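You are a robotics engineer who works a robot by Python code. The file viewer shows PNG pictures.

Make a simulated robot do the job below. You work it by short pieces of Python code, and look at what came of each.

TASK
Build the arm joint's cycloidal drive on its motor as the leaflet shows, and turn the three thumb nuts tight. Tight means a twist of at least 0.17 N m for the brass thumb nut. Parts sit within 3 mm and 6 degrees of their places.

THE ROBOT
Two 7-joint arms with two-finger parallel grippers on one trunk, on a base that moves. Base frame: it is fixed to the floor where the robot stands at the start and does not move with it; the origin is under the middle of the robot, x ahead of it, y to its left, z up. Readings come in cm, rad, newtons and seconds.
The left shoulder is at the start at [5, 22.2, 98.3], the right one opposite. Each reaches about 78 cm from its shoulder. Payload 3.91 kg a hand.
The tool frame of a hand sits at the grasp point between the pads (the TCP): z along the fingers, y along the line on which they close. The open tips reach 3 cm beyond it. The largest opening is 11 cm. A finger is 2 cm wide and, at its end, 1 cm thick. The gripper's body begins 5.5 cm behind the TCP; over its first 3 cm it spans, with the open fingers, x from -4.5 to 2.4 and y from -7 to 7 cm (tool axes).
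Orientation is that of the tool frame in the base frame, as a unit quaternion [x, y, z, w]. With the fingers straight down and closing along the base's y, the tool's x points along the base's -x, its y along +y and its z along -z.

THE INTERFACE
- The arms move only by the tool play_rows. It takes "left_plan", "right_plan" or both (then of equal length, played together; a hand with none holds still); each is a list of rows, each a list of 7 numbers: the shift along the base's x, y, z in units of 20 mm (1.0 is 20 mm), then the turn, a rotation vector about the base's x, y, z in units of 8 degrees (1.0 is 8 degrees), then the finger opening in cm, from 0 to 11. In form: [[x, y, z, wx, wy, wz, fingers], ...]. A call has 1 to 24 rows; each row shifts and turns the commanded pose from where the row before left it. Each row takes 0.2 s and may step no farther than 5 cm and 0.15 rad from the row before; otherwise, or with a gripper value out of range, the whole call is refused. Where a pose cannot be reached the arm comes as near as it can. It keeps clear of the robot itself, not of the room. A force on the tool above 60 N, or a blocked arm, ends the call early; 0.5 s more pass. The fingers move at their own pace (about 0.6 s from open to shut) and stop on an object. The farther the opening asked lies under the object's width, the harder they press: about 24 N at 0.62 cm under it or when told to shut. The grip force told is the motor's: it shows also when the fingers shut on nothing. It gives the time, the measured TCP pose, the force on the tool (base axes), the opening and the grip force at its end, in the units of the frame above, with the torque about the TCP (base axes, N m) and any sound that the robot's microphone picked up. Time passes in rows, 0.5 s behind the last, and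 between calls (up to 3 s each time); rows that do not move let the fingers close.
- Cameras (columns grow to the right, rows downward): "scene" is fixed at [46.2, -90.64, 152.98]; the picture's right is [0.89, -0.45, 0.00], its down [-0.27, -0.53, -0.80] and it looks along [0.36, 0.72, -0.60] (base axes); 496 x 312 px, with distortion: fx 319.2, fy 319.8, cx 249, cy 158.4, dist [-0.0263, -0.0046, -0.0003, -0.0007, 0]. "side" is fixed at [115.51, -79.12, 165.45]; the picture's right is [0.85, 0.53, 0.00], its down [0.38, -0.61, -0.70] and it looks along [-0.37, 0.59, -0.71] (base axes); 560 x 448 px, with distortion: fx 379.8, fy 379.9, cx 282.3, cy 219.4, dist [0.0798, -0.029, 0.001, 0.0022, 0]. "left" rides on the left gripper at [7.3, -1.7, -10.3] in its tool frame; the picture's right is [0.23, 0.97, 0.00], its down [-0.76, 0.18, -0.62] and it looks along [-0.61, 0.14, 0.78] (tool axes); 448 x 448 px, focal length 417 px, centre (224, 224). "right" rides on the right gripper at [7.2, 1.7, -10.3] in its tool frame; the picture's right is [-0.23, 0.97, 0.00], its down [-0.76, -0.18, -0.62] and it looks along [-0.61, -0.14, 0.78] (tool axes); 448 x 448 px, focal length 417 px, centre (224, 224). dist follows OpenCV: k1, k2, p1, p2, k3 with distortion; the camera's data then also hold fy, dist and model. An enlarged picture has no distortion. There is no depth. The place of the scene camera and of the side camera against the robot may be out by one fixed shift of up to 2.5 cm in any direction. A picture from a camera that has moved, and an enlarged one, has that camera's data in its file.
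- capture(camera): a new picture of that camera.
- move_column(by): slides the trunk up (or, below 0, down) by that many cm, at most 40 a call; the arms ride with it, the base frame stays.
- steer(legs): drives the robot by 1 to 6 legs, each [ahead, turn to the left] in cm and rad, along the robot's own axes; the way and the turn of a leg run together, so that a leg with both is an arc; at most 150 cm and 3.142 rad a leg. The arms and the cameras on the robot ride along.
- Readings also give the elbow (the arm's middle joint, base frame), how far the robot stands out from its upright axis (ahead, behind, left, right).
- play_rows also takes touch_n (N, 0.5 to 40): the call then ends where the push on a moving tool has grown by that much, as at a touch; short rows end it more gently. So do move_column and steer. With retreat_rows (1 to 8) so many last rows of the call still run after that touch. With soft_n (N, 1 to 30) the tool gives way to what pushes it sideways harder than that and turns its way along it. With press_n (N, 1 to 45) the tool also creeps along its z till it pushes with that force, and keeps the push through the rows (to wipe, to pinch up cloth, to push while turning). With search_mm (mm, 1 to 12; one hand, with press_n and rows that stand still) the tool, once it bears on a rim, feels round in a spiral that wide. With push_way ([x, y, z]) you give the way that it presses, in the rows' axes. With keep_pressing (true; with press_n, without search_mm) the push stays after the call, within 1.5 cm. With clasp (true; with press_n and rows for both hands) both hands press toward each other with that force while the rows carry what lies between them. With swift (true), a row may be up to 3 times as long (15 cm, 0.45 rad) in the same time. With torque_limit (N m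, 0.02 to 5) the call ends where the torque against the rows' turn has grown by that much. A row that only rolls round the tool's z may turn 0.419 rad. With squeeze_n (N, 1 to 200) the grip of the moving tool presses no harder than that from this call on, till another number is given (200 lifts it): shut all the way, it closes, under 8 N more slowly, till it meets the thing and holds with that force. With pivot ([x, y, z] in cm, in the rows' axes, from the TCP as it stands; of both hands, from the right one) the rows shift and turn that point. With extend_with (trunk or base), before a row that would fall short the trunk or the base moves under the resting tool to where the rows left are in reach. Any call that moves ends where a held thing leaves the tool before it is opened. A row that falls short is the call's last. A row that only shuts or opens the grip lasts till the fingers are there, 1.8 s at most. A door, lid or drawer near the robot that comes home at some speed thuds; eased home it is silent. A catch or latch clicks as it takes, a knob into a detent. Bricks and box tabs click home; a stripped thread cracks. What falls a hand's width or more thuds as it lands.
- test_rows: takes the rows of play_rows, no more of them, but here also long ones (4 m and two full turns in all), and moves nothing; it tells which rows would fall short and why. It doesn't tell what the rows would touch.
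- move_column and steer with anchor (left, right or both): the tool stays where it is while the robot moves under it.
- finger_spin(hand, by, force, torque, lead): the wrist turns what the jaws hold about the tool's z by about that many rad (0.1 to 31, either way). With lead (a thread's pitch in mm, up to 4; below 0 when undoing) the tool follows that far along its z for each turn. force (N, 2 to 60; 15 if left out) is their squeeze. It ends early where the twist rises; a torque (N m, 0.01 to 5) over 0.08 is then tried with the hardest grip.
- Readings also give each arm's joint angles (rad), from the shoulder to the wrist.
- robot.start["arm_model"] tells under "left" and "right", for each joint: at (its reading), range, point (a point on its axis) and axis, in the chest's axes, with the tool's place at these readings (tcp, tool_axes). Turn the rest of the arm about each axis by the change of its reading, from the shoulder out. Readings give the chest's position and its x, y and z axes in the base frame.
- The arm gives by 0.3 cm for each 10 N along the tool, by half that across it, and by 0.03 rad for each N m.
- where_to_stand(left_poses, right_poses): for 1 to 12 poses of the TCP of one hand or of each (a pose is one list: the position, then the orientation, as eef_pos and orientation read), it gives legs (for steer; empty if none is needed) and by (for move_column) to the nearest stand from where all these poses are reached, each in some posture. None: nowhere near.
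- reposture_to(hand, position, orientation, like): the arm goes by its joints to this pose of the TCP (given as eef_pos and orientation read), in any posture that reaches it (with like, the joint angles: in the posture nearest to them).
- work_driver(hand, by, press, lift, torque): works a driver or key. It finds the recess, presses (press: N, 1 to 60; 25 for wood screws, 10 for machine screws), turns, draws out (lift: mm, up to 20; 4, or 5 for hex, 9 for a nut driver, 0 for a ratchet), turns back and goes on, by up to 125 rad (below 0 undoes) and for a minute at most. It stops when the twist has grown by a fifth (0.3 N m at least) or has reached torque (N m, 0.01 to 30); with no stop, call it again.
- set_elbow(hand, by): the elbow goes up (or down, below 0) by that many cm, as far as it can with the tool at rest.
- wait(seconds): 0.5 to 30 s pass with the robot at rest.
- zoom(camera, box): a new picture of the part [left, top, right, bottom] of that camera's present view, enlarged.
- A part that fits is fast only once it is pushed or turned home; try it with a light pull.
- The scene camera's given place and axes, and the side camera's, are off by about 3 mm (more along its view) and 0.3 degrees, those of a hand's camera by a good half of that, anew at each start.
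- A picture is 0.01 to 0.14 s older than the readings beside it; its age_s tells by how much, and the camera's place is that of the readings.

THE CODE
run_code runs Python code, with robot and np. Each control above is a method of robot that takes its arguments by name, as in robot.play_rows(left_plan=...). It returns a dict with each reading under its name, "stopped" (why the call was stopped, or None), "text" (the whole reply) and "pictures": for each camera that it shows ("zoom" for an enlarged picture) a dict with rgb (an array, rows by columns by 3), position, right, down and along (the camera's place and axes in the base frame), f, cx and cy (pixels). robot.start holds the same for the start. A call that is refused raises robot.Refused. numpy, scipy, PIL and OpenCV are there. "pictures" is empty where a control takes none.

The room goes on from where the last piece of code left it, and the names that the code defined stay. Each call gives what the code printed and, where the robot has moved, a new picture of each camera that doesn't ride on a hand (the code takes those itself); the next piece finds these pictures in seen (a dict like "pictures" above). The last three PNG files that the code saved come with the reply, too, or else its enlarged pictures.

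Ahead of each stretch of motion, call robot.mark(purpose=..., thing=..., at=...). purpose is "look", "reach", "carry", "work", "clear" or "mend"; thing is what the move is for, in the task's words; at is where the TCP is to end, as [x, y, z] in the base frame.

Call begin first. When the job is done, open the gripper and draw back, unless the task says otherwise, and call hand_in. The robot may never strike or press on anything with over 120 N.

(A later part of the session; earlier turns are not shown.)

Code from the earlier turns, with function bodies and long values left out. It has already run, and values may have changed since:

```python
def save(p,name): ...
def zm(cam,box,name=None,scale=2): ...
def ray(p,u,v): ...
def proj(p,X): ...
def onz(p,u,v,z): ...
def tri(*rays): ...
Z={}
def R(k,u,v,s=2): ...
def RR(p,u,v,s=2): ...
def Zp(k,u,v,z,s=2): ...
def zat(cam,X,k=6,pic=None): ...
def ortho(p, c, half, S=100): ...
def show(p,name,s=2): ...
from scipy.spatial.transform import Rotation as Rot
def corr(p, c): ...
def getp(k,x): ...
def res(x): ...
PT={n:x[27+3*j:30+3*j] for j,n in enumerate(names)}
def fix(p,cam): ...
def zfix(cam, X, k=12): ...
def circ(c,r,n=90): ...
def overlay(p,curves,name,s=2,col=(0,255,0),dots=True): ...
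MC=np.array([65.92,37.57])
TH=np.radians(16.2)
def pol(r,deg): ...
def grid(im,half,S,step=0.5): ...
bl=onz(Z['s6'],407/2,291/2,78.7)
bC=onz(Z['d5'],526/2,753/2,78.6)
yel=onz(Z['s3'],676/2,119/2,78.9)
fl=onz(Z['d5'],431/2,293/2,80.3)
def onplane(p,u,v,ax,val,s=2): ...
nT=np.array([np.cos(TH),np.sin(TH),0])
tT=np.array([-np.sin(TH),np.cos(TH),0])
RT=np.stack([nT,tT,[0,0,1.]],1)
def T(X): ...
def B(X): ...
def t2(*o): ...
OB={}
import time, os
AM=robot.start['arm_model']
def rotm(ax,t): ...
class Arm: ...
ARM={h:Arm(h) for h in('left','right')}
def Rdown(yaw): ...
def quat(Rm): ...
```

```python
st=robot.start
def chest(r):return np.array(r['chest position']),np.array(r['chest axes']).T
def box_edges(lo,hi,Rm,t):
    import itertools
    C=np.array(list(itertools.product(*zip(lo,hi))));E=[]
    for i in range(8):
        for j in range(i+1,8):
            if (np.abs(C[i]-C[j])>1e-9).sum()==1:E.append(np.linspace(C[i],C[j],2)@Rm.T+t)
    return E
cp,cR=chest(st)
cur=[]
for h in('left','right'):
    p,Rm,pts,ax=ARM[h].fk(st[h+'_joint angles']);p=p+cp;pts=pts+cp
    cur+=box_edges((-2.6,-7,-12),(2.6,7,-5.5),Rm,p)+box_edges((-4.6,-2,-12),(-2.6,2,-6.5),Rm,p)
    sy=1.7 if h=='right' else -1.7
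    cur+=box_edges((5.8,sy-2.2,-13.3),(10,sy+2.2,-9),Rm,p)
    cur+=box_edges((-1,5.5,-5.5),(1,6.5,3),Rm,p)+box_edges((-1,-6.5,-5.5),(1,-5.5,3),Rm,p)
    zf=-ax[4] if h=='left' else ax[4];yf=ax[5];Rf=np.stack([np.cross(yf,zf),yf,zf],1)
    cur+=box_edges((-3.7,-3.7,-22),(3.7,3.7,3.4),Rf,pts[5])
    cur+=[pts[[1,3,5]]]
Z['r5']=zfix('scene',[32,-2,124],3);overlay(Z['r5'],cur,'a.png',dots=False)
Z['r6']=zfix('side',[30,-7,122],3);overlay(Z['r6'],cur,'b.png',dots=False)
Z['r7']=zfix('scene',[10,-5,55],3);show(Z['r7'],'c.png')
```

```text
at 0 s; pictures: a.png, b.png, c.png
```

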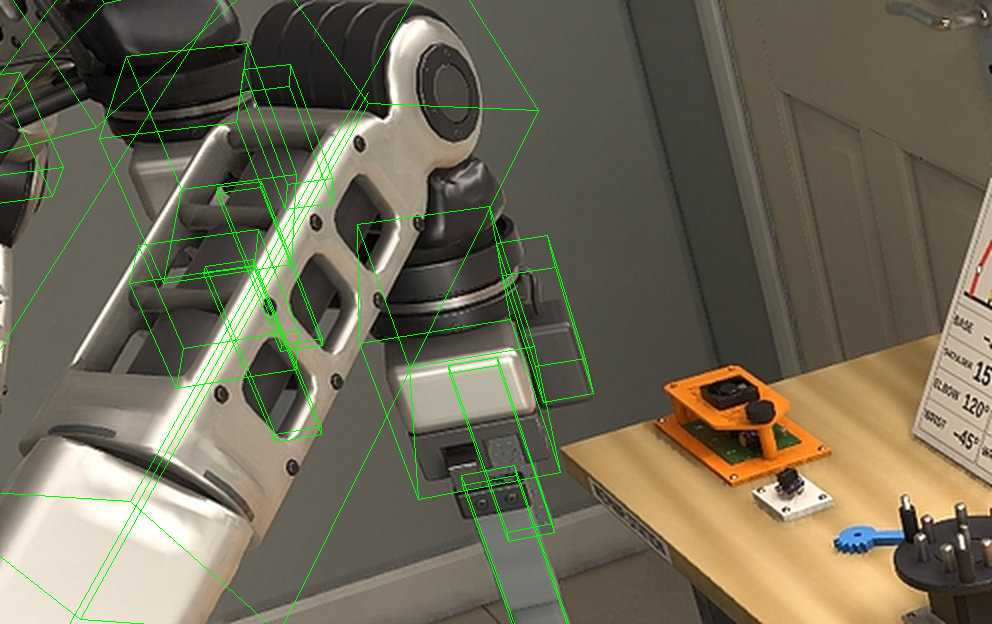

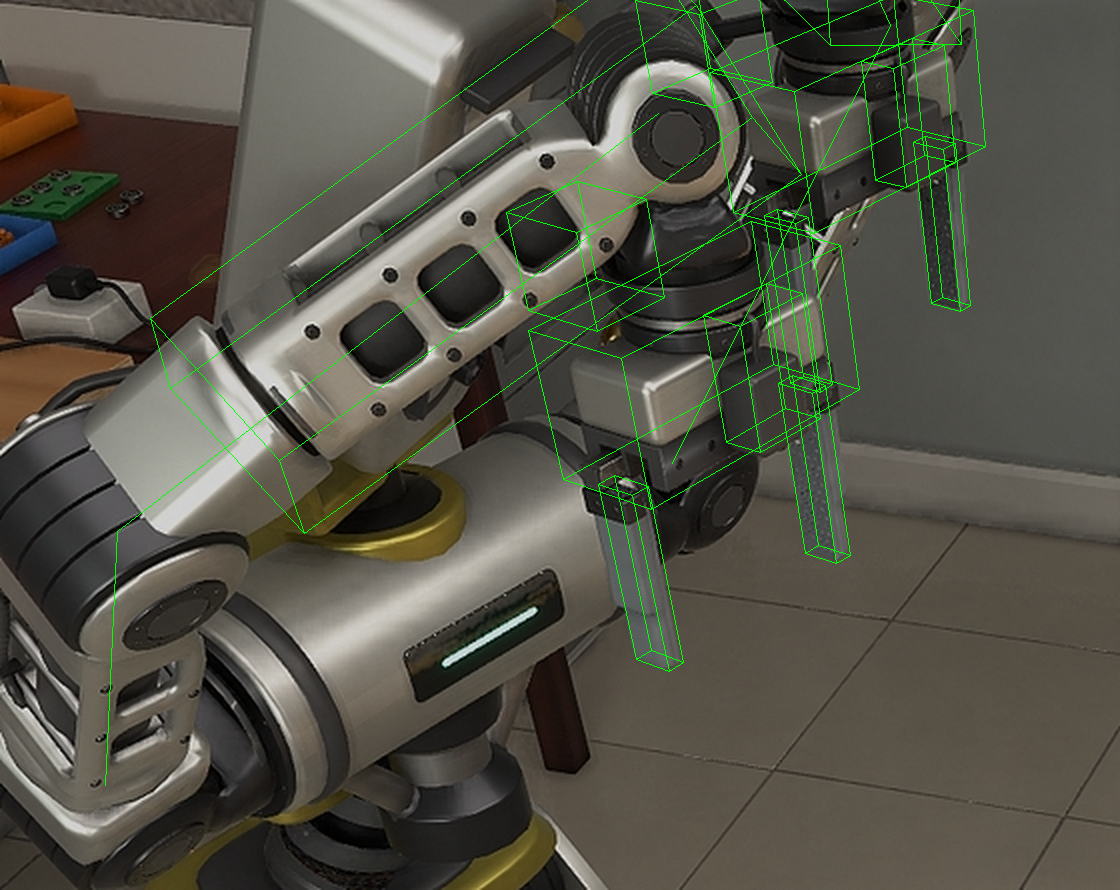

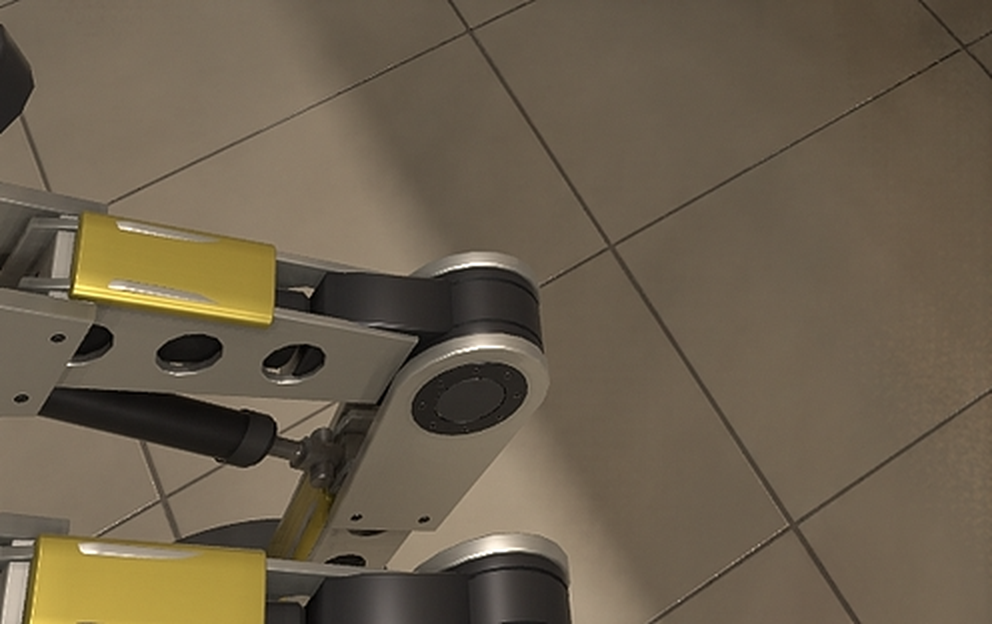

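```python
R0=np.diag([-1.,1,-1])
def Rx(t):c,s=np.cos(t),np.sin(t);return np.array([[1,0,0],[0,c,-s],[0,s,c]])
def Ry(t):c,s=np.cos(t),np.sin(t);return np.array([[c,0,s],[0,1,0],[-s,0,c]])
def Rz(t):c,s=np.cos(t),np.sin(t);return np.array([[c,-s,0],[s,c,0],[0,0,1]])
E0=np.array([2,0,-29.766]);F0=np.array([-2,0,-28.805]);LIM=np.array(AM['left']['range'])
def wrap(a):return (a+np.pi)%(2*np.pi)-np.pi
def fk(h,q):
    s=1 if h=='left' else -1;S=np.array([5,22.22*s,0])
    Rs=Ry(-q[0])@Rx(s*q[1])@Rz(s*q[2]);E=S+Rs@E0;Re=Rs@Ry(-q[3]);W=E+Re@F0
    Rf=Re@Rz(s*q[4]);Rt=Rf@Ry(-q[5])@Rz(s*q[6])@R0
    return dict(S=S,E=E,W=W,Rs=Rs,Re=Re,Rf=Rf,R=Rt,p=W+19*Rt[:,2])
def ik(h,p,Rt,psi):
    # chest frame; psi: swivel, 0 = elbow up, + = outward
    s=1 if h=='left' else -1;S=np.array([5,22.22*s,0]);w=p-19*Rt[:,2]-S;d=np.linalg.norm(w)
    l1,l2=np.linalg.norm(E0),np.linalg.norm(F0);c=(d*d-l1*l1-l2*l2)/(2*l1*l2)
    if abs(c)>1:return []
    q4=np.arccos(c)+np.arctan2(2,29.766)+np.arctan2(2,28.805)
    w0=E0+Ry(-q4)@F0;u0=w0/np.linalg.norm(w0);e0=E0-u0*(E0@u0);e0/=np.linalg.norm(e0)
    u=w/d;up=np.array([0,0,1.])-u*u[2];up/=np.linalg.norm(up);out=np.cross(up,u)*s
    e=np.cos(psi)*up+np.sin(psi)*out
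    Rs=np.stack([u,e,np.cross(u,e)],1)@np.stack([u0,e0,np.cross(u0,e0)],1).T
    b=np.arcsin(np.clip(-Rs[1,2],-1,1));a=np.arctan2(Rs[0,2],Rs[2,2]);g=np.arctan2(Rs[1,0],Rs[1,1])
    Rw=(Rs@Ry(-q4)).T@Rt@R0
    bb=np.arccos(np.clip(Rw[2,2],-1,1));aa=np.arctan2(Rw[1,2],Rw[0,2]);gg=np.arctan2(Rw[2,1],-Rw[2,0])
    o=[]
    for A,Bb,G in((a,b,g),(a+np.pi,np.pi-b,g+np.pi)):
        for A2,B2,G2 in((aa,bb,gg),(aa+np.pi,-bb,gg+np.pi)):
            q=wrap(np.array([-A,s*Bb,s*G,q4,s*A2,-B2,s*G2]))
            if np.all(q>=LIM[:,0]-.01)and np.all(q<=LIM[:,1]+.01):o.append(q)
    return o
def swivel(h,q):
    s=1 if h=='left' else -1;f=fk(h,q);u=f['W']-f['S'];u/=np.linalg.norm(u);up=np.array([0,0,1.])-u*u[2];up/=np.linalg.norm(up);e=f['E']-f['S']
    return np.arctan2(e@np.cross(up,u)*s,e@up)
for h in('left','right'):
    q=np.array(st[h+'_joint angles']);f=fk(h,q);print(f['p']+cp,np.degrees(swivel(h,q)),ik(h,f['p'],f['R'],swivel(h,q)))
# obstacles, bench coordinates
def quad(a,b,c,d,st=0.8):
    a,b,c,d=map(np.array,(a,b,c,d));n=max(2,int(max(np.linalg.norm(b-a),np.linalg.norm(c-d))/st));m=max(2,int(np.linalg.norm(d-a)/st))
    s,t=np.meshgrid(np.linspace(0,1,n),np.linspace(0,1,m));s=s.reshape(-1,1);t=t.reshape(-1,1)
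    return (a*(1-s)+b*s)*(1-t)+(d*(1-s)+c*s)*t
def stand(BR,BL,n):
    BR,BL,n=map(np.array,(BR,BL,n));up=n*15.1+[0,0,26.5];o=[quad(BR,BL,BL+up,BR+up,1.0),quad(BR+up,BL+up,BL+up+n*.5,BR+up+n*.5,.5)]
    for f in(.2,.8):
        g=BR+(BL-BR)*f;o.append(quad(g,g+n*17,g+up*.75,g+up*.75,1.2))
    o.append(quad(BR,BL,BL+n*19.2,BR+n*19.2,1.2)+[0,0,.2])
    return np.vstack(o)
def cyl(a,b,r):
    a,b=np.array(a,float),np.array(b,float);u=b-a;L=np.linalg.norm(u);u/=L;v=np.cross(u,[1,.1,0]);v/=np.linalg.norm(v);w=np.cross(u,v)
    return np.array([a+u*s+r*(np.cos(t)*v+np.sin(t)*w) for s in np.linspace(0,L,int(L)+2) for t in np.linspace(0,2*np.pi,max(6,int(6*r)),endpoint=False)])
def sph(c,r):
    n=int(12*r*r)+8;i=np.arange(n)+.5;ph=np.arccos(1-2*i/n);th=np.pi*(1+5**.5)*i
    return np.array(c)+r*np.stack([np.cos(th)*np.sin(ph),np.sin(th)*np.sin(ph),np.cos(ph)],1)
toyw=T(t2(('k3',405,372),('d2',372,90))[0]);toye=T(t2(('k3',410,165),('k1',112,750))[0]);toys=T(t2(('k3',440,320),('d2',635,40))[0]);print(toyw,toye,toys)
OBST=dict(P=stand((86.3,9.15,78),(86.1,51.4,78),(1,0,0)),J=stand((86.35,-39.4,78),(96.2,1.8,78),(.972,-.233,0)),G=stand((98.9,-98.2,78),(98.9,-56.15,78),(1,0,0)),
 post=cyl((80.3,-27.8,78),(80.3,-27.8,104.2),1.0),
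 toy=np.vstack([sph(toyw,3.6),sph(toye,3.8),sph(toys,3.8),cyl(toyw,toye,2.5),cyl(toye,toys,2.5),cyl(toyw,(67.8,-31.2,91),1.6),sph((67.8,-31.2,91),1.8),cyl((80.4,-16.1,78),(80.4,-16.1,81),7)]))
OP=np.vstack(list(OBST.values()));OL=np.concatenate([[k]*len(v) for k,v in OBST.items()]);print(len(OP))
def sdbox(P,lo,hi):
    lo,hi=np.array(lo),np.array(hi);q=np.abs(P-(lo+hi)/2)-(hi-lo)/2
    return np.linalg.norm(np.maximum(q,0),axis=1)+np.minimum(q.max(1),0)
def sdcap(P,a,b,r):
    ab=b-a;t=np.clip((P-a)@ab/(ab@ab),0,1);return np.linalg.norm(P-a-t[:,None]*ab,axis=1)-r
WALL=120.0
def clear(h,q,base,op=4,fingers=False):
    # base=(a,b,heading in bench frame (rad),chest z)
    f=fk(h,q);Rb=Rz(base[2]);c=np.array([base[0],base[1],base[3]])
    g={k:c+Rb@f[k] for k in 'SEWp'};Rt=Rb@f['R'];Rf=Rb@f['Rf'];sy=-1.7 if h=='left' else 1.7
    lo=np.min([g[k] for k in 'SEWp'],0)-16;hi=np.max([g[k] for k in 'SEWp'],0)+16
    m=np.all((OP>lo)&(OP<hi),1);P=OP[m];Lb=OL[m];o={}
    if len(P):
        Pt=(P-g['p'])@Rt;Pf=(P-g['W'])@Rf
        D=dict(upper=sdcap(P,g['S'],g['E'],5.3),fore0=sdcap(P,g['E'],g['W']+Rf[:,2]*21,4.8),fore=sdbox(Pf,(-3.5,-3.7,0),(3.5,3.7,22)),
          wrist=sdcap(P,g['W']-Rf[:,1]*1.5,g['W']+Rf[:,1]*1.5,3.8),neck=sdcap(P,g['W'],g['p']-Rt[:,2]*12,3.8),hand=np.minimum(sdbox(Pt,(-2.6,-7,-11.5),(2.6,7,-5.5)),sdbox(Pt,(-4.6,-2,-12),(0,2,-6.5))),
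          cam=sdbox(Pt,(2.6,sy-2.2,-14),(10,sy+2.2,-8.5)))
        if fingers:D['fing']=sdbox(Pt,(-1,-op/2-1.3,-5.5),(1,op/2+1.3,3))
        for k,v in D.items():i=v.argmin();o[k+':'+Lb[i]]=v[i]
    import itertools
    C=np.array(list(itertools.product((-2.6,2.6),(-7,7),(-11.5,-5.5)))+list(itertools.product((-4.6,10),(sy-2.2,sy+2.2),(-14,-8))))@Rt.T+g['p']
    o['hand:wall']=WALL-max(C[:,0].max(),g['W'][0]+4.6)
    o['elbow:top']=g['E'][2]-5.5-77.9
    k=min(o,key=o.get);return o[k],k
def solve(h,X,Rt,base,psi):
    Rb=Rz(base[2]);c=np.array([base[0],base[1],base[3]])
    return ik(h,Rb.T@(np.array(X)-c),Rb.T@Rt,psi)
def margin(q):return float(np.min(np.minimum(q-LIM[:,0],LIM[:,1]-q)))
TG=dict(yel=(106.7,-47.8,81.3),bB=(100,-49.5,81.1),bC=(114.3,10,81.1),blue=(112.1,17.1,81.2),fl=(111,31.8,84))
for n,X in TG.items():
  for a0 in(38,41):
    best=[]
    for zc in(112,118,123):
      for db in(-5,3,11,19):
        base=(a0,X[1]+db,-np.pi/2,zc)
        for psi in(0,25,50):
          for yaw in(0,90,-90):
            for q in solve('left',X,Rdown(yaw),base,np.radians(psi)):
                if q[5]>0:
                    c,k=clear('left',q,base);best.append((round(c,1),k,zc,db,psi,yaw,round(margin(q),2),q.round(2)))
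    best.sort(key=lambda t:-t[0]);print(n,a0,len(best))
    for b in best[:4]:print('   ',b)
```

```text
[ 30.721  15.188 117.179] 62.76863313052535 [array([ 2.742,  0.539, -1.864,  1.459,  2.543, -2.011,  0.997]), array([ 2.742,  0.539, -1.864,  1.459, -0.599,  2.011, -2.145])]
[ 39.853  -7.015 114.603] 67.1946197024155 [array([ 2.423,  0.244, -1.676,  1.11 ,  2.301, -2.011,  0.99 ]), array([ 2.423,  0.244, -1.676,  1.11 , -0.841,  2.011, -2.152])]
[ 72.655 -26.776  92.372] [ 79.096 -19.046 101.344] [ 82.539 -16.772  87.867]
9011
yel 38 102
    (np.float64(2.0), 'fore:J', 112, -5, 0, -90, 0.49, array([ 0.46,  2.02, -2.08,  1.31,  0.  ,  0.66,  1.36]))
    (np.float64(2.0), 'fore:J', 118, -5, 0, -90, 0.24, array([ 0.73,  1.88, -2.33,  1.19,  0.  ,  0.61,  1.36]))
    (np.float64(1.3), 'hand:G', 112, -5, 0, 0, 0.07, array([ 0.46,  2.02, -2.08,  1.31,  0.  ,  0.66,  2.93]))
    (np.float64(1.3), 'fore:J', 112, 3, 0, -90, 0.57, array([ 0.1 ,  2.  , -1.68,  1.37,  0.  ,  0.63,  1.53]))
yel 41 114
    (np.float64(2.1), 'fore:J', 112, -5, 0, -90, 0.48, array([ 0.42,  2.08, -2.04,  1.47,  0.  ,  0.56,  1.34]))
    (np.float64(2.1), 'fore:J', 118, -5, 0, -90, 0.32, array([ 0.64,  1.94, -2.25,  1.36,  0.  ,  0.5 ,  1.34]))
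    (np.float64(1.3), 'hand:G', 112, -5, 0, 0, 0.09, array([ 0.42,  2.08, -2.04,  1.47,  0.  ,  0.56,  2.92]))
    (np.float64(1.3), 'fore:J', 112, 3, 0, -90, 0.51, array([ 0.09,  2.06, -1.67,  1.53,  0.  ,  0.53,  1.52]))
bB 38 123
    (np.float64(1.4), 'cam:G', 112, -5, 0, 90, 0.42, array([ 0.4 ,  2.15, -2.04,  1.65,  0.  ,  0.45, -1.82]))
    (np.float64(1.4), 'cam:G', 112, -5, 25, 90, 0.27, array([ 0.86,  2.3 , -2.1 ,  1.65, -0.83,  0.58, -1.21]))
    (np.float64(1.4), 'fore:J', 112, -5, 50, 90, 0.11, array([ 1.24,  2.45, -2.06,  1.65, -1.3 ,  0.87, -0.97]))
    (np.float64(1.4), 'cam:G', 112, 3, 0, 90, 0.45, array([ 0.08,  2.12, -1.67,  1.7 ,  0.  ,  0.41, -1.62]))
bB 41 123
    (np.float64(1.4), 'cam:G', 112, -5, 0, 90, 0.37, array([ 0.39,  2.19, -2.04,  1.78,  0.  ,  0.36, -1.84]))
    (np.float64(1.4), 'cam:G', 112, -5, 25, 90, 0.21, array([ 0.84,  2.36, -2.1 ,  1.78, -0.94,  0.52, -1.11]))
    (np.float64(1.4), 'cam:G', 112, 3, 0, 90, 0.41, array([ 0.08,  2.16, -1.67,  1.84,  0.  ,  0.32, -1.63]))
    (np.float64(1.4), 'cam:G', 112, 11, 0, 90, 0.07, array([ 2.9 ,  0.97,  1.86,  1.82,  0.  ,  0.33, -1.41]))
bC 38 51
    (np.float64(-0.5), 'fore:P', 112, 3, 25, 0, 0.03, array([ 0.94,  1.82, -2.1 ,  0.81, -0.52,  0.99, -2.97]))
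    (np.float64(-0.6), 'fore:P', 112, -5, 0, 0, 0.04, array([ 0.92,  1.8 , -2.5 ,  0.71,  0.  ,  0.99,  2.96]))
    (np.float64(-0.6), 'fore:P', 112, 11, 25, 0, 0.17, array([ 0.35,  1.71, -1.5 ,  0.78, -0.51,  1.  , -2.84]))
    (np.float64(-0.6), 'fore:P', 118, 11, 25, 0, 0.12, array([-0.15,  1.51, -1.01,  0.58, -0.5 ,  0.99, -2.88]))
bC 41 95
    (np.float64(1.1), 'hand:wall', 112, -5, 0, 0, 0.05, array([ 0.62,  1.9 , -2.21,  0.99,  0.  ,  0.84,  2.95]))
    (np.float64(1.1), 'hand:wall', 118, 3, 25, 0, 0.09, array([ 1.23,  1.81, -2.4 ,  0.93, -0.58,  0.82, -2.91]))
    (np.float64(1.1), 'hand:wall', 118, 11, 25, 0, 0.23, array([ 0.75,  1.67, -1.91,  0.9 , -0.57,  0.83, -2.77]))
    (np.float64(1.1), 'hand:wall', 123, -5, 0, 0, 0.05, array([-1.09,  1.35, -0.47,  0.64,  0.  ,  0.83,  2.95]))
blue 38 99
    (np.float64(0.4), 'fore:P', 118, 3, 0, 90, 0.6, array([ 0.39,  1.67, -1.96,  0.86,  0.  ,  0.8 , -1.61]))
    (np.float64(0.4), 'fore:P', 118, 3, 0, -90, 0.6, array([ 0.39,  1.67, -1.96,  0.86,  0.  ,  0.8 ,  1.53]))
    (np.float64(0.2), 'fore:P', 123, 3, 0, 90, 0.63, array([-0.41,  1.47, -1.16,  0.66,  0.  ,  0.82, -1.61]))
    (np.float64(0.2), 'fore:P', 123, 3, 0, 90, 0.23, array([ 2.73,  1.67,  1.98,  0.66,  0.  ,  0.82, -1.61]))
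blue 41 84
    (np.float64(1.1), 'fore:P', 118, -5, 0, 0, 0.06, array([ 0.89,  1.83, -2.47,  1.03,  0.  ,  0.71,  2.94]))
    (np.float64(0.9), 'hand:wall', 112, 3, 0, 90, 0.63, array([ 0.11,  1.93, -1.69,  1.22,  0.  ,  0.71, -1.61]))
    (np.float64(0.9), 'hand:wall', 112, 3, 0, -90, 0.63, array([ 0.11,  1.93, -1.69,  1.22,  0.  ,  0.71,  1.53]))
    (np.float64(0.9), 'hand:wall', 112, 11, 0, 90, 0.14, array([ 2.82,  1.2 ,  1.91,  1.2 ,  0.  ,  0.73, -1.45]))
fl 38 93
    (np.float64(2.0), 'hand:wall', 118, 3, 0, 90, 0.77, array([ 0.18,  1.79, -1.75,  1.03,  0.  ,  0.76, -1.61]))
    (np.float64(2.0), 'hand:wall', 118, 3, 0, -90, 0.77, array([ 0.18,  1.79, -1.75,  1.03,  0.  ,  0.76,  1.53]))
    (np.float64(2.0), 'hand:wall', 123, 3, 0, 90, 0.42, array([ 0.57,  1.64, -2.14,  0.89,  0.  ,  0.74, -1.61]))
    (np.float64(2.0), 'hand:wall', 123, 3, 0, -90, 0.42, array([ 0.57,  1.64, -2.14,  0.89,  0.  ,  0.74,  1.53]))
fl 41 110
    (np.float64(2.3), 'fore:P', 118, -5, 0, 0, 0.07, array([ 0.63,  1.91, -2.23,  1.17,  0.  ,  0.68,  2.94]))
    (np.float64(2.0), 'hand:wall', 112, 3, 0, 90, 0.53, array([ 0.08,  2.04, -1.66,  1.32,  0.  ,  0.71, -1.61]))
    (np.float64(2.0), 'hand:wall', 112, 3, 0, -90, 0.53, array([ 0.08,  2.04, -1.66,  1.32,  0.  ,  0.71,  1.53]))
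    (np.float64(2.0), 'hand:wall', 112, 11, 0, 90, 0.07, array([ 2.89,  1.1 ,  1.85,  1.3 ,  0.  ,  0.72, -1.45]))
at 0 s; pictures: none, as the robot has not moved
```

```python
def L3(X):return [round(float(v),2) for v in X]
LOG=[]
def rep(r,h='left'):
    global cur_
    cur_=r;LOG.append({k:v for k,v in r.items() if k!='pictures'})
    q=np.array(r[h+'_joint angles']);Rm=RT.T@Rot.from_quat(r[h+'_orientation']).as_matrix();b=r['robot x, y, heading']
    print('t',r['clock'],'stop',r['stopped'],'| tcp',T(r[h+'_eef_pos']).round(2),'yaw %.1f'%np.degrees(np.arctan2(-Rm[1,0],-Rm[0,0])),'z',Rm[:,2].round(3),'F',r[h+'_force'],'M',r[h+'_moment'],'w',r[h+'_gripper_width'],r[h+'_finger_force'])
    print('   q',q,'sw %.0f'%np.degrees(swivel(h,q)),'base',T([b[0],b[1],0])[:2].round(2),'%.1f'%np.degrees(b[2]-TH),'chest',T(r['chest position']).round(2),r['stands out'])
    return r
robot.mark(purpose='reach',thing='yellow cam',at=L3(B(TG['yel'])))
r=rep(robot.move_column(by=19.5));print(r['text'])
Z['r8']=zfix('side',[0,0,62],1.6);show(Z['r8'],'a.png')
Z['r9']=zfix('scene',[10,-5,75],2);show(Z['r9'],'b.png')
```

```text
t 2.8 stop None | tcp [ 33.71   6.   136.76] yaw -16.2 z [-0.001 -0.002 -1.   ] F [0.4, -0.2, -0.9] M [-0.03, 0.01, 0.01] w 11.0 0.0
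   q [ 2.742  0.538 -1.862  1.452 -0.599  2.014 -2.145] sw 63 base [ 0.33 -0.25] -16.4 chest [ -0.03  -0.02 117.6 ] [44.5, 29.3, 42.9, 34.0]
clock: 2.8
left_eef_pos: [30.7, 15.17, 136.76]
left_orientation: [0.0, 1.0, -0.001, 0.0]
left_force: [0.4, -0.2, -0.9]
left_moment: [-0.03, 0.01, 0.01]
left_gripper_width: 11.0
left_finger_force: 0.0
left_joint angles: [2.742, 0.538, -1.862, 1.452, -0.599, 2.014, -2.145]
left_elbow: [15.86, 35.86, 142.06]
right_eef_pos: [39.74, -6.91, 134.11]
right_orientation: [0.0, 1.0, 0.0, 0.001]
right_force: [0.8, 0.2, -0.2]
right_moment: [-0.01, 0.01, -0.02]
right_gripper_width: 11.0
right_finger_force: 0.0
right_joint angles: [2.423, 0.243, -1.674, 1.105, -0.841, 2.014, -2.152]
right_elbow: [24.45, -27.53, 139.67]
trunk travel left (down, up): [-42.0, 6.2]
robot x, y, heading: [0.39, -0.15, -0.003]
stands out: [44.5, 29.3, 42.9, 34.0]
chest position: [-0.02, -0.03, 117.6]
chest axes: [[1.0, 0.0, -0.0002], [0.0, 1.0, 0.0], [0.0002, 0.0, 1.0]]
at 3 s; pictures: scene, side, a.png, b.png
```

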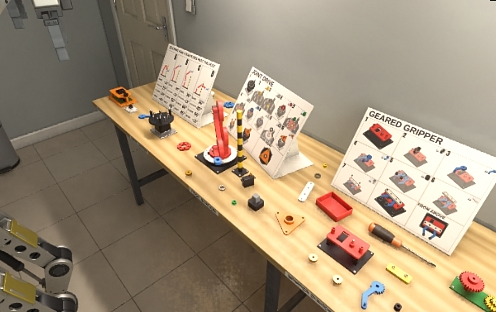

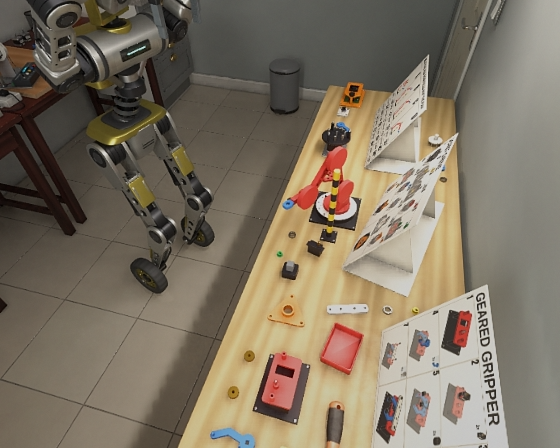

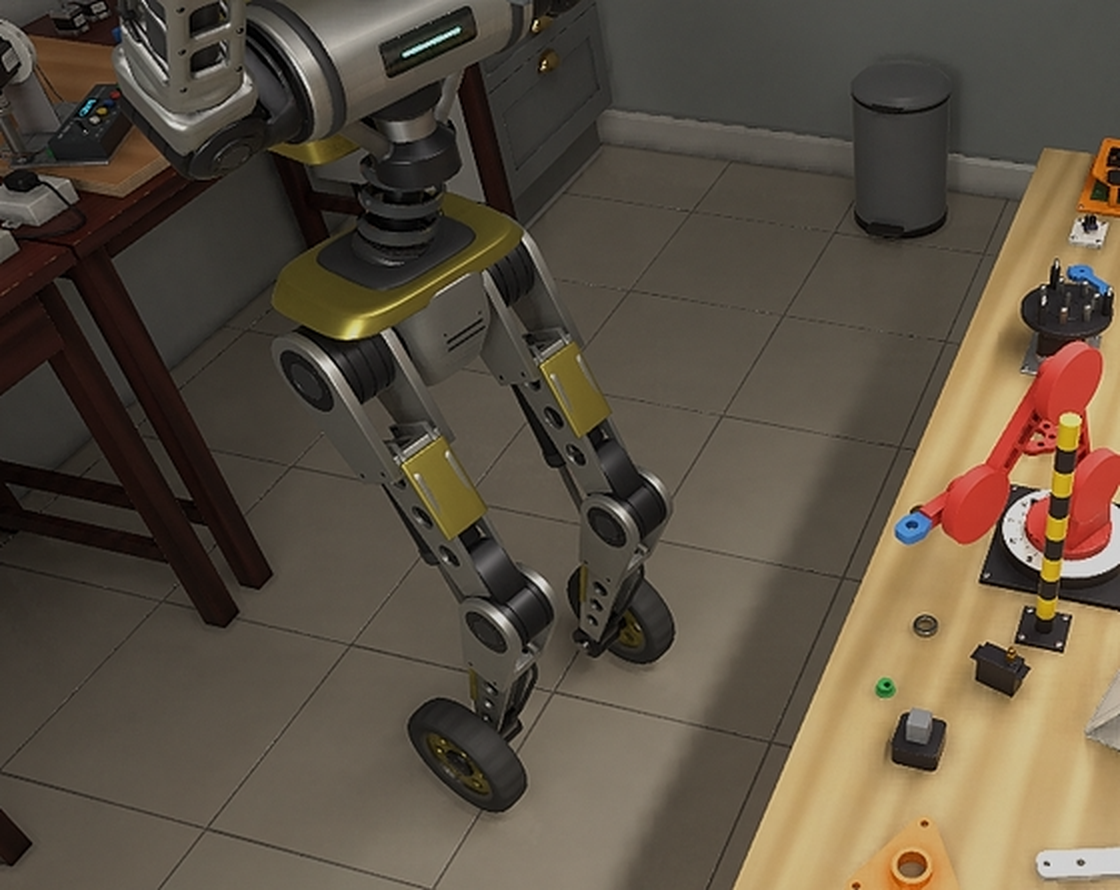

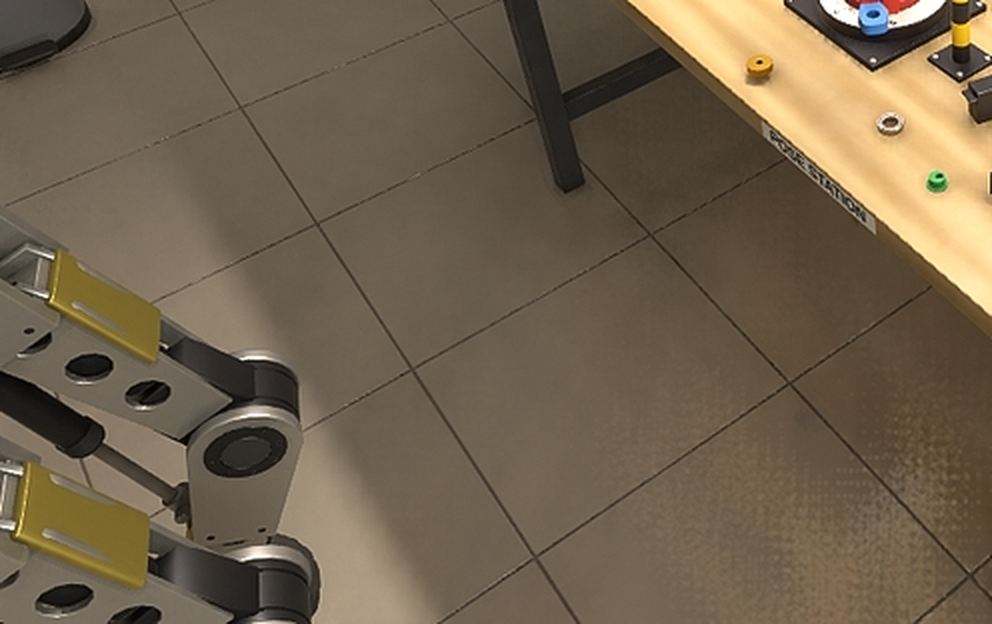

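```python
print('left knee inner',t2(('r8',606,523),('r9',246,452)))
for y in(-16,-17,-18,-19,-20):
    print(y,'hip',onplane(Z['r8'],305,377,1,y).round(1),'hip0',onplane(Z['r1'],310,542,1,y).round(1),'knee',onplane(Z['r8'],486,632,1,y).round(1),'wheel',onplane(Z['r8'],460,760,1,y).round(1))
# symmetric pairs: same x,z and opposite y
def sym(k,a,b):
    o1,d1=R(k,*a);o2,d2=R(k,*b);m=np.array([1,-1,1]);return tri((o1,d1),(o2*m,d2*m))
print('thigh cover outer top',sym('r8',(402,463),(572,343)),'inner',sym('r8',(440,438),(540,365)))
print('knee outer',sym('r8',(486,632),(645,497)))
print('pelvis',sym('r8',(366,322),(519,222)))
print('hip outer top',sym('r8',(296,336),(520,228)))
```

```text
left knee inner (array([11.735,  7.008, 46.78 ]), 0.4149969935732257)
-16 hip [ -7.6 -16.   79.7] hip0 [-15.  -16.   63.1] knee [ 10.7 -16.   45.2] wheel [ -9.7 -16.    1.6]
-17 hip [ -5.7 -17.   81.1] hip0 [-13.  -17.   64.8] knee [ 12.3 -17.   47.1] wheel [ -7.7 -17.    4.2]
-18 hip [ -3.7 -18.   82.5] hip0 [-10.9 -18.   66.4] knee [ 14. -18.  49.] wheel [ -5.8 -18.    6.8]
-19 hip [ -1.8 -19.   83.8] hip0 [ -8.9 -19.   68. ] knee [ 15.6 -19.   50.9] wheel [ -3.8 -19.    9.4]
-20 hip [  0.1 -20.   85.2] hip0 [ -6.9 -20.   69.6] knee [ 17.2 -20.   52.8] wheel [ -1.9 -20.   12. ]
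thigh cover outer top (array([  4.096, -14.909,  70.739]), [0.09259641827888299, 0.09259641827888866]) inner (array([ 4.031, -8.901, 70.607]), [0.06356123635685244, 0.063561236356838])
knee outer (array([ 10.96 , -16.092,  45.229]), [0.1709527219647857, 0.17095272196478326])
pelvis (array([  2.752, -12.295,  89.28 ]), [0.2995576795909044, 0.29955767959089347])
hip outer top (array([ -3.647, -16.726,  86.026]), [1.3218846390774561, 1.3218846390774537])
at 3 s; pictures: none, as the robot has not moved
```

```python
def best_q(h,X,Rt,base,psi,qref=None):
    s=[q for q in solve(h,X,Rt,base,np.radians(psi)) if q[5]>0 and q[2]<0.5]
    if not s:return None
    if qref is not None:s.sort(key=lambda q:np.abs(q-qref).sum())
    else:s.sort(key=lambda q:-q[0])
    return s[0]
for n in('yel','bB'):
  X=np.array(TG[n])
  for b0 in(-62,-55,-48):
    base=(41,b0,-np.pi/2,117.6)
    for psi in(-25,0,25,50):
        o=[]
        for yaw in(-135,-120,-105,-90,-75,-60,-45,-30,30,45,60,75,90):
            q=best_q('left',X,Rdown(yaw),base,psi)
            o.append('  -  ' if q is None else '%5.1f'%clear('left',q,base)[0])
        q=best_q('left',X,Rdown(-90),base,psi)
        print(n,b0,psi,''.join(o),None if q is None else q.round(2))
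```

```text
yel -62 -25   -    -    -    -    -    -    -    -    -    -    -    -    -   None
yel -62 0   -    -    -    -    -    -    -    -    -    -    -    -    -   None
yel -62 25   1.2  1.2  1.2  1.2  1.2  1.2  1.2  1.0  1.2  1.2 -0.2 -1.7 -1.6 [ 1.26  2.25 -2.48  1.2  -0.67  0.69  1.54]
yel -62 50   0.0  0.0  0.0  0.0  0.0  0.0  0.0  0.0  0.0  0.0 -0.2 -1.7 -1.6 [ 1.5   2.43 -2.29  1.2  -1.18  0.89  1.75]
yel -55 -25   2.7  3.2  3.2  3.2  3.2  1.9  1.6  1.0  1.2  -   -0.2 -1.7 -1.6 [ 0.02  1.81 -2.01  1.34  0.74  0.62  0.82]
yel -55 0   2.3  2.3  2.3  2.3  2.3  1.9  1.6  1.0  1.2  1.2 -0.2 -1.7 -1.6 [ 0.73  1.97 -2.34  1.34  0.    0.52  1.3 ]
yel -55 25  -0.1 -0.1 -0.1 -0.1 -0.1 -0.1 -0.1 -0.1 -0.1 -0.1 -0.2 -1.7 -1.6 [ 1.13  2.16 -2.35  1.34 -0.74  0.62  1.77]
yel -55 50  -1.6 -1.6 -1.6 -1.6 -1.6 -1.6 -1.6  -   -1.6 -1.6 -1.6 -1.7 -1.6 [ 1.45  2.34 -2.25  1.34 -1.25  0.85  1.99]
yel -48 -25   2.7  3.2  3.2  3.2  3.2  1.9  1.6  1.0  -    1.2 -0.2 -1.7 -1.6 [-0.55  1.88 -1.42  1.42  0.79  0.59  0.92]
yel -48 0   1.6  1.6  1.6  1.6  1.6  1.6  1.6  1.0  1.2  1.2 -0.2 -1.7 -1.6 [ 0.35  1.91 -1.94  1.42  0.    0.47  1.45]
yel -48 25  -0.3 -0.3 -0.3 -0.3 -0.3 -0.3 -0.3  -   -0.3 -0.3 -0.3 -1.7 -1.6 [ 0.97  2.05 -2.18  1.42 -0.79  0.59  1.98]
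yel -48 50  -1.9 -1.9 -1.9 -1.9 -1.9 -1.9 -1.9  -   -1.9 -1.9 -1.9 -1.9 -1.9 [ 1.4   2.21 -2.21  1.42 -1.29  0.84  2.2 ]
bB -62 -25   0.4  0.9  1.9  0.2 -0.9 -0.5  1.0  2.7  0.7  0.4  -    2.3  1.4 [ 0.4   1.9  -2.41  1.57  0.92  0.51  0.46]
bB -62 0   0.4  0.9  1.9  0.2 -0.9 -0.5  1.0  2.0  -    0.4  0.9  2.0  1.4 [ 0.85  2.14 -2.5   1.57  0.    0.37  1.13]
bB -62 25   0.4  0.9  1.9  0.2 -0.9 -0.5  1.0  2.0  0.7  0.4  0.9  2.0  1.4 [ 1.15  2.37 -2.42  1.57 -0.92  0.51  1.79]
bB -62 50   -    -    -    -    -    -    -    -    -    -    -    -    -   None
bB -55 -25   0.4  0.9  1.9  0.2 -0.9 -0.5  1.0  2.6  0.7  0.4  -    2.3  1.4 [-0.16  1.9  -1.82  1.68  1.04  0.46  0.49]
bB -55 0   0.4  0.9  1.9  0.2 -0.9 -0.5  1.0  1.9  0.7  0.4  0.9  1.9  1.4 [ 0.58  2.05 -2.21  1.68  0.    0.28  1.29]
bB -55 25   0.4  0.9  1.9  0.2 -0.9 -0.5  1.0  -    0.7  0.4  0.9  1.9  1.4 [ 1.04  2.25 -2.29  1.68 -1.04  0.46  2.09]
bB -55 50   0.4  0.9  1.1  0.2 -0.9 -0.5  -    1.1  0.7  0.4  0.9  1.1  1.1 [ 1.38  2.46 -2.24  1.68 -1.47  0.78  2.27]
bB -48 -25   0.4  0.9  1.9  0.2 -0.9 -0.5  1.0  2.4  0.7  0.4  -    2.3  1.4 [-0.61  1.99 -1.34  1.74  1.12  0.44  0.6 ]
bB -48 0   0.4  0.9  1.9  0.2 -0.9 -0.5  1.0  1.9  0.7  0.4  0.9  1.9  1.4 [ 0.22  1.99 -1.81  1.74  0.    0.24  1.48]
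bB -48 25   0.4  0.9  1.0  0.2 -0.9 -0.5  -    1.0  0.7  0.4  0.9  1.0  1.0 [ 0.88  2.12 -2.11  1.74 -1.12  0.44  2.36]
bB -48 50   0.0  0.0  0.0  0.0 -0.9  -    0.0  0.0  0.0  0.0  0.0  0.0  0.0 [ 1.34  2.3  -2.19  1.74 -1.52  0.77  2.5 ]
at 3 s; pictures: none, as the robot has not moved
```

```python
def bpose(r=None):
    r=r or cur_;b=r['robot x, y, heading'];p=T([b[0],b[1],0]);return np.array([p[0],p[1],b[2]-TH])
def cbase(r=None):
    r=r or cur_;c=T(r['chest position']);ax=np.array(r['chest axes'][0]);return (c[0],c[1],np.arctan2(ax[1],ax[0])-TH,c[2])
b=bpose();turn=-np.pi/2-b[2];rho=(40.6-b[0])/(1+np.sin(b[2]))
print(rho,turn,rho*abs(turn))
r=rep(robot.steer(legs=[[float(rho*abs(turn)),float(turn)]]))
```

```text
56.07254245184553 -1.285052987971815 72.05618822092055
t 10.9 stop stopped in leg 1: the robot was blocked (the scanner: something stands in the base's way); the commanded pose is now the measured one | tcp [ 58.39 -75.45 136.79] yaw -83.1 z [-0.003  0.    -1.   ] F [0.8, 0.1, 0.5] M [0.0, 0.0, 0.0] w 11.0 0.0
   q [ 2.742  0.536 -1.861  1.449 -0.599  2.018 -2.147] sw 63 base [ 39.45 -47.1 ] -83.2 chest [ 39.61 -46.81 117.52] [44.4, 29.3, 42.8, 34.0]
at 11 s; pictures: scene, side
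```

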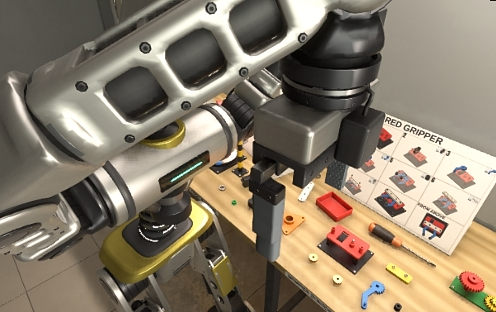

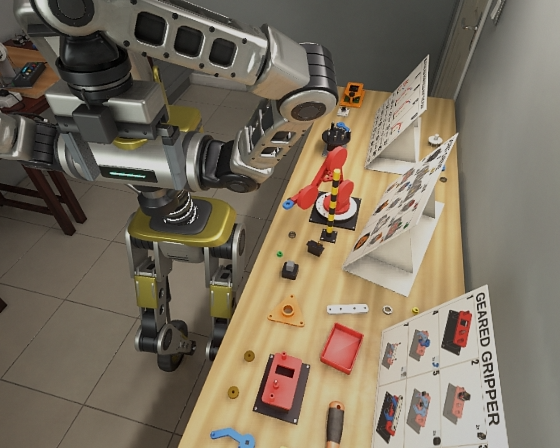

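```python
print(r['text'])
Z['r10']=zfix('side',B([55,-50,55]),2.2);show(Z['r10'],'a.png')
Z['r11']=zfix('scene',B([55,-55,50]),2);show(Z['r11'],'b.png')
p=fix(robot.capture(camera='right')['pictures']['right'],'right');show(p,'c.png')
```

```text
clock: 10.9
left_eef_pos: [77.12, -56.16, 136.79]
left_orientation: [0.551, 0.834, -0.001, -0.001]
left_force: [0.8, 0.1, 0.5]
left_moment: [0.0, 0.0, 0.0]
left_gripper_width: 11.0
left_finger_force: 0.0
left_joint angles: [2.742, 0.536, -1.861, 1.449, -0.599, 2.018, -2.147]
left_elbow: [90.22, -34.43, 141.93]
right_eef_pos: [60.16, -73.17, 134.1]
right_orientation: [0.552, 0.834, 0.0, 0.0]
right_force: [0.5, 0.3, 0.1]
right_moment: [-0.02, 0.0, 0.01]
right_gripper_width: 11.0
right_finger_force: 0.0
right_joint angles: [2.423, 0.241, -1.672, 1.101, -0.841, 2.016, -2.154]
right_elbow: [35.26, -67.11, 139.66]
trunk travel left (down, up): [-41.8, 6.4]
robot x, y, heading: [51.02, -34.22, -1.17]
stands out: [44.4, 29.3, 42.8, 34.0]
chest position: [51.1, -33.9, 117.52]
chest axes: [[0.391, -0.9204, 0.0], [0.9204, 0.391, 0.0], [0.0, 0.0, 1.0]]
stops so far: 1
stopped in leg 1: the robot was blocked (the scanner: something stands in the base's way); the commanded pose is now the measured one
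at 11 s; pictures: a.png, b.png, c.png
```

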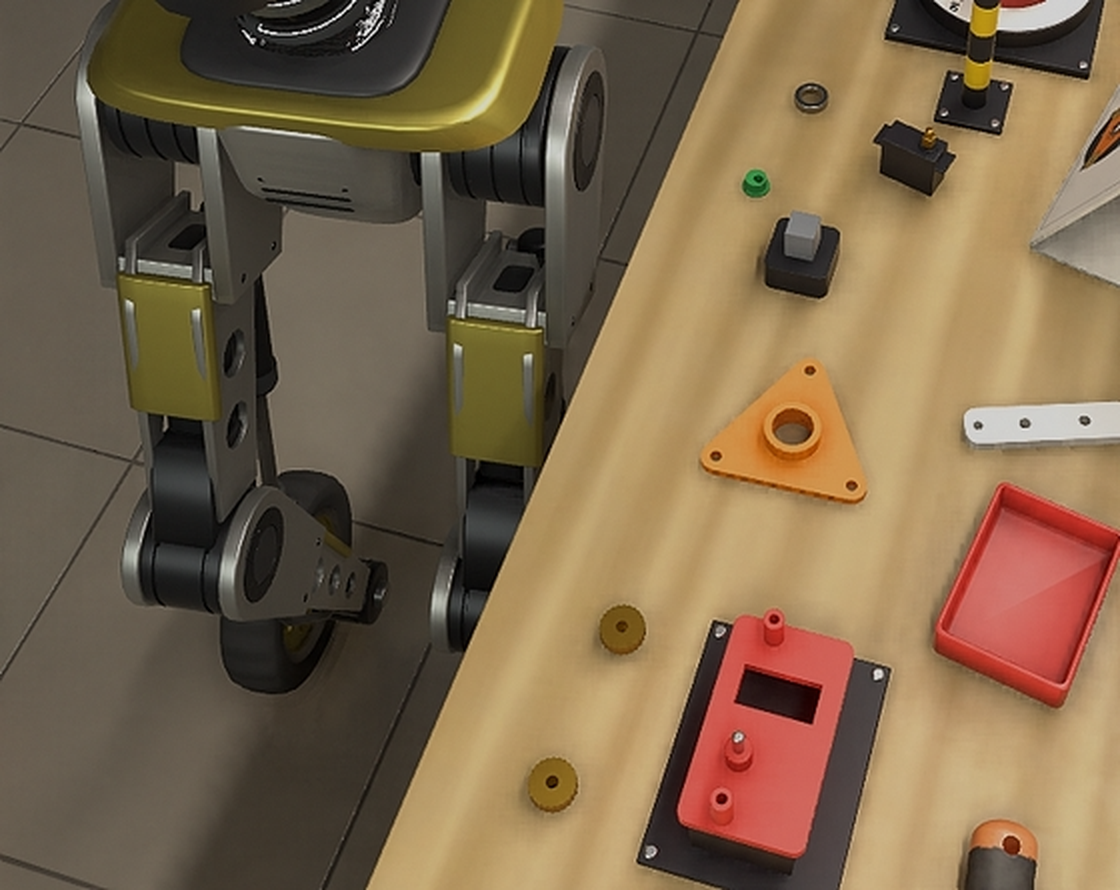

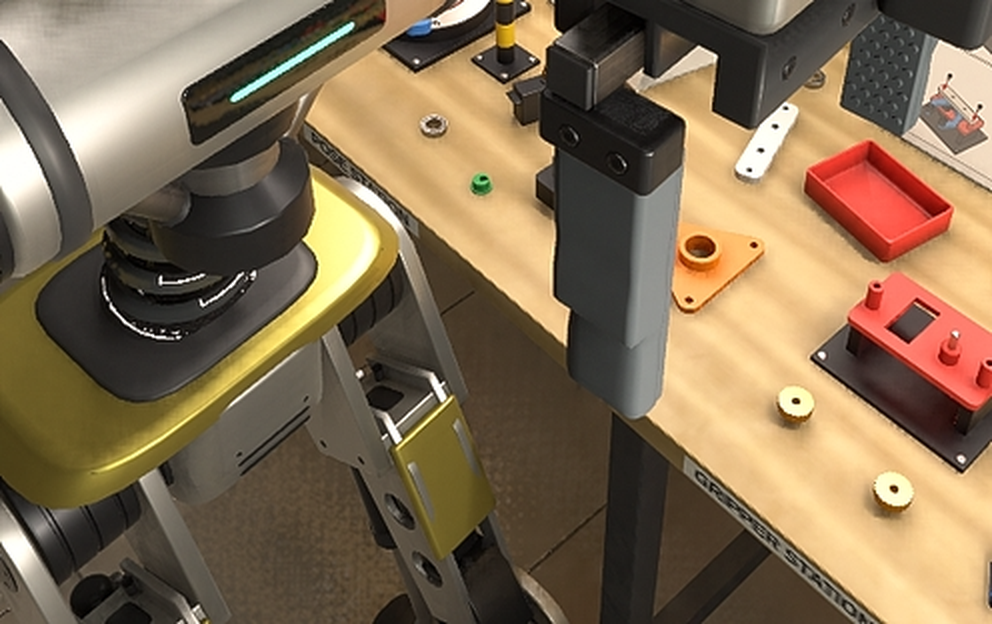

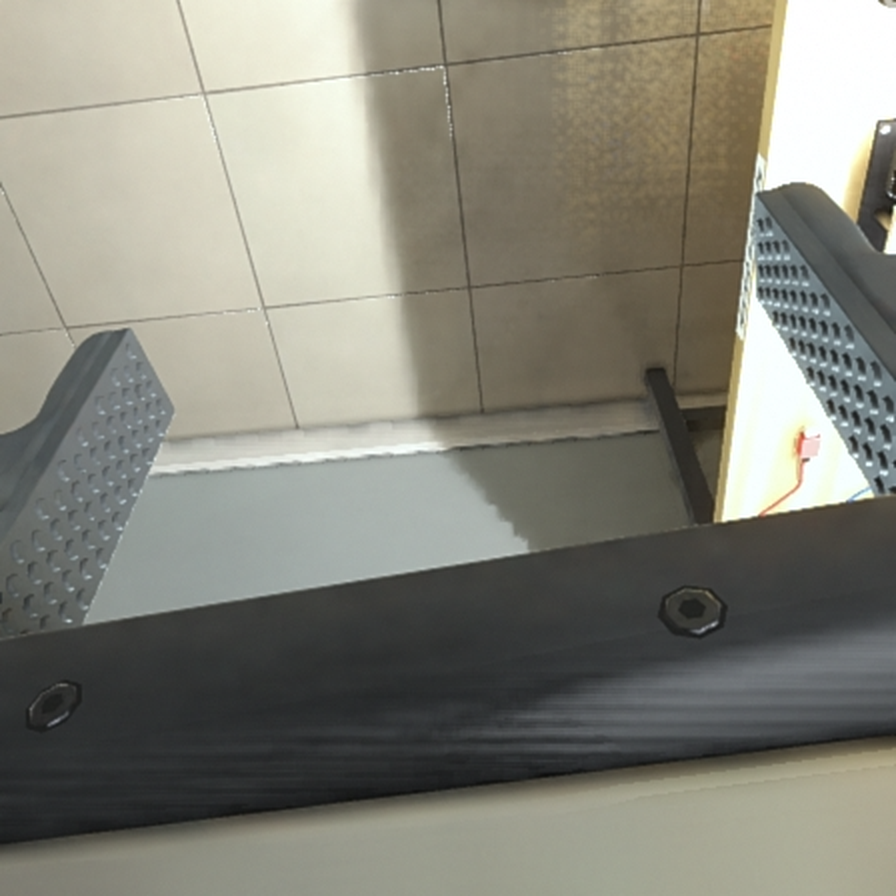

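```python
base=cbase();print(base)
X=np.array(TG['yel'])
for psi in(-30,-20,-10,0,10):
  for yaw in(25,35,45,55):
    o=[]
    for z in(113,107,102,97,92,87,84,81.3):
        q=best_q('left',[X[0],X[1],z],Rdown(yaw),base,psi)
        o.append('   -   ' if q is None else '%4.1f %s'%clear('left',q,base))
    print(psi,yaw,' | '.join(o),None if q is None else q.round(2))
def world(h,q,base):
    f=fk(h,q);Rb=Rz(base[2]);c=np.array([base[0],base[1],base[3]]);return {**{k:c+Rb@f[k] for k in 'SEWp'},'R':Rb@f['R']}
q0=np.array(cur_['left_joint angles']);q1=best_q('left',[X[0],X[1],111],Rdown(40),base,-10);print(q1)
for s in np.linspace(0,1,9):
    q=q0+(q1-q0)*s;w=world('left',q,base);print(w['p'].round(1),w['R'][:,2].round(2),w['E'].round(1),clear('left',q,base,11,True))
```

```text
(np.float64(39.61320884336192), np.float64(-46.81040146305298), np.float64(-1.4518254730919202), np.float64(117.52))
-30 25    -    |    -    |    -    |    -    |    -    |  0.9 hand:G |  0.9 hand:G |  0.9 hand:G [-1.05  2.04 -0.97  1.38  0.89  0.65  2.98]
-30 35    -    |  7.2 hand:wall |  3.0 hand:J |    -    |    -    |    -    |    -    |    -    None
-30 45    -    |  6.5 hand:wall |  3.0 hand:J |  0.0 hand:J |  0.9 hand:J |  1.6 hand:G |  1.8 hand:G |  1.2 cam:G [-1.05  2.04 -0.97  1.38  0.89  0.65 -2.95]
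-30 55    -    |  6.1 hand:wall |  3.0 hand:J | -0.0 hand:J |  0.9 hand:J |  2.0 wrist:J |  1.2 cam:G |  0.0 cam:G [-1.05  2.04 -0.97  1.38  0.89  0.65 -2.78]
-20 25    -    |    -    |    -    |    -    |    -    |    -    |    -    |    -    None
-20 35    -    |  7.2 hand:wall |  3.0 hand:J | -0.1 hand:J |  0.6 hand:J |  1.1 hand:G |  1.1 hand:G |  1.6 hand:G [-0.84  1.98 -1.03  1.38  0.63  0.57 -2.98]
-20 45    -    |  6.5 hand:wall |  3.0 hand:J |  0.0 hand:J |  0.9 hand:J |  1.6 hand:G |  1.8 hand:G |  1.2 cam:G [-0.84  1.98 -1.03  1.38  0.63  0.57 -2.81]
-20 55    -    |  6.1 hand:wall |  3.0 hand:J | -0.0 hand:J |  0.9 hand:J |  2.1 wrist:J |  1.2 cam:G |  0.0 cam:G [-0.84  1.98 -1.03  1.38  0.63  0.57 -2.64]
-10 25    -    |  7.5 hand:wall |  3.0 hand:J | -0.1 hand:J |  0.9 hand:J |  0.9 hand:G |  0.9 hand:G |  0.9 hand:G [-0.58  1.93 -1.13  1.38  0.33  0.52 -2.97]
-10 35    -    |  7.2 hand:wall |  3.0 hand:J | -0.1 hand:J |  0.6 hand:J |  1.1 hand:G |  1.1 hand:G |  1.6 hand:G [-0.58  1.93 -1.13  1.38  0.33  0.52 -2.79]
-10 45    -    |  6.5 hand:wall |  3.0 hand:J |  0.0 hand:J |  0.9 hand:J |  1.6 hand:G |  1.8 hand:G |  1.2 cam:G [-0.58  1.93 -1.13  1.38  0.33  0.52 -2.62]
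-10 55    -    |  6.1 hand:wall |  3.0 hand:J | -0.0 hand:J |  0.9 hand:J |  2.2 wrist:J |  1.2 cam:G |  0.0 cam:G [-0.58  1.93 -1.13  1.38  0.33  0.52 -2.44]
0 25    -    |  7.5 hand:wall |  3.0 hand:J | -0.1 hand:J |  0.9 hand:J |  0.9 hand:G |  0.9 hand:G |  0.9 hand:G [-0.27  1.89 -1.29  1.38  0.    0.5  -2.74]
0 35    -    |  7.2 hand:wall |  3.0 hand:J | -0.1 hand:J |  0.6 hand:J |  1.1 hand:G |  1.1 hand:G |  1.2 fore:J [-0.27  1.89 -1.29  1.38  0.    0.5  -2.56]
0 45    -    |  6.5 hand:wall |  3.0 hand:J |  0.0 hand:J |  0.9 hand:J |  1.6 hand:G |  1.2 fore:J |  1.2 fore:J [-0.27  1.89 -1.29  1.38  0.    0.5  -2.39]
0 55    -    |  6.1 hand:wall |  3.0 hand:J | -0.0 hand:J |  0.9 hand:J |  2.0 fore:J |  1.2 cam:G |  0.0 cam:G [-0.27  1.89 -1.29  1.38  0.    0.5  -2.21]
10 25    -    |  7.5 hand:wall |  3.0 hand:J | -0.1 hand:J |  0.9 hand:J |  0.9 hand:G |  0.9 fore:J | -0.1 fore:J [ 0.08  1.87 -1.49  1.38 -0.33  0.52 -2.51]
10 35    -    |  7.2 hand:wall |  3.0 hand:J | -0.1 hand:J |  0.6 hand:J |  1.1 hand:G |  0.9 fore:J | -0.1 fore:J [ 0.08  1.87 -1.49  1.38 -0.33  0.52 -2.33]
10 45    -    |  6.5 hand:wall |  3.0 hand:J |  0.0 hand:J |  0.9 hand:J |  1.6 hand:G |  0.9 fore:J | -0.1 fore:J [ 0.08  1.87 -1.49  1.38 -0.33  0.52 -2.16]
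10 55    -    |  6.1 hand:wall |  3.0 hand:J | -0.0 hand:J |  0.9 hand:J |  2.3 hand:G |  0.9 fore:J | -0.1 fore:J [ 0.08  1.87 -1.49  1.38 -0.33  0.52 -1.98]
None
Traceback (most recent call last):
  File "code26", line 15, in <module>
    q=q0+(q1-q0)*s;w=world('left',q,base);print(w['p'].round(1),w['R'][:,2].round(2),w['E'].round(1),clear('left',q,base,11,True))
          ~~^~~
TypeError: unsupported operand type(s) for -: 'NoneType' and 'float'
at 11 s; pictures: none, as the robot has not moved
```

```python
def tool(r,h):return np.array(r[h+'_eef_pos']),Rot.from_quat(r[h+'_orientation']).as_matrix()
p,Rm=tool(cur_,'right')
cur=box_edges((-2.4,-5.9,-10.6),(2.4,5.9,-7.6),Rm,p)+box_edges((-4.5,-1.7,-11),(-2.4,1.7,-6.8),Rm,p)+box_edges((-1,-6.5,0),(1,-5.5,3),Rm,p)+box_edges((-1,-7,-5.5),(1,-5.5,0),Rm,p)+box_edges((-1,5.5,0),(1,6.5,3),Rm,p)
Z['r12']=zfix('scene',p+[0,0,6],1.4);overlay(Z['r12'],cur,'a.png',dots=False)
Z['r13']=zfix('side',p+[0,0,10],2.2);overlay(Z['r13'],cur,'b.png',dots=False)
```

```text
at 11 s; pictures: a.png, b.png
```

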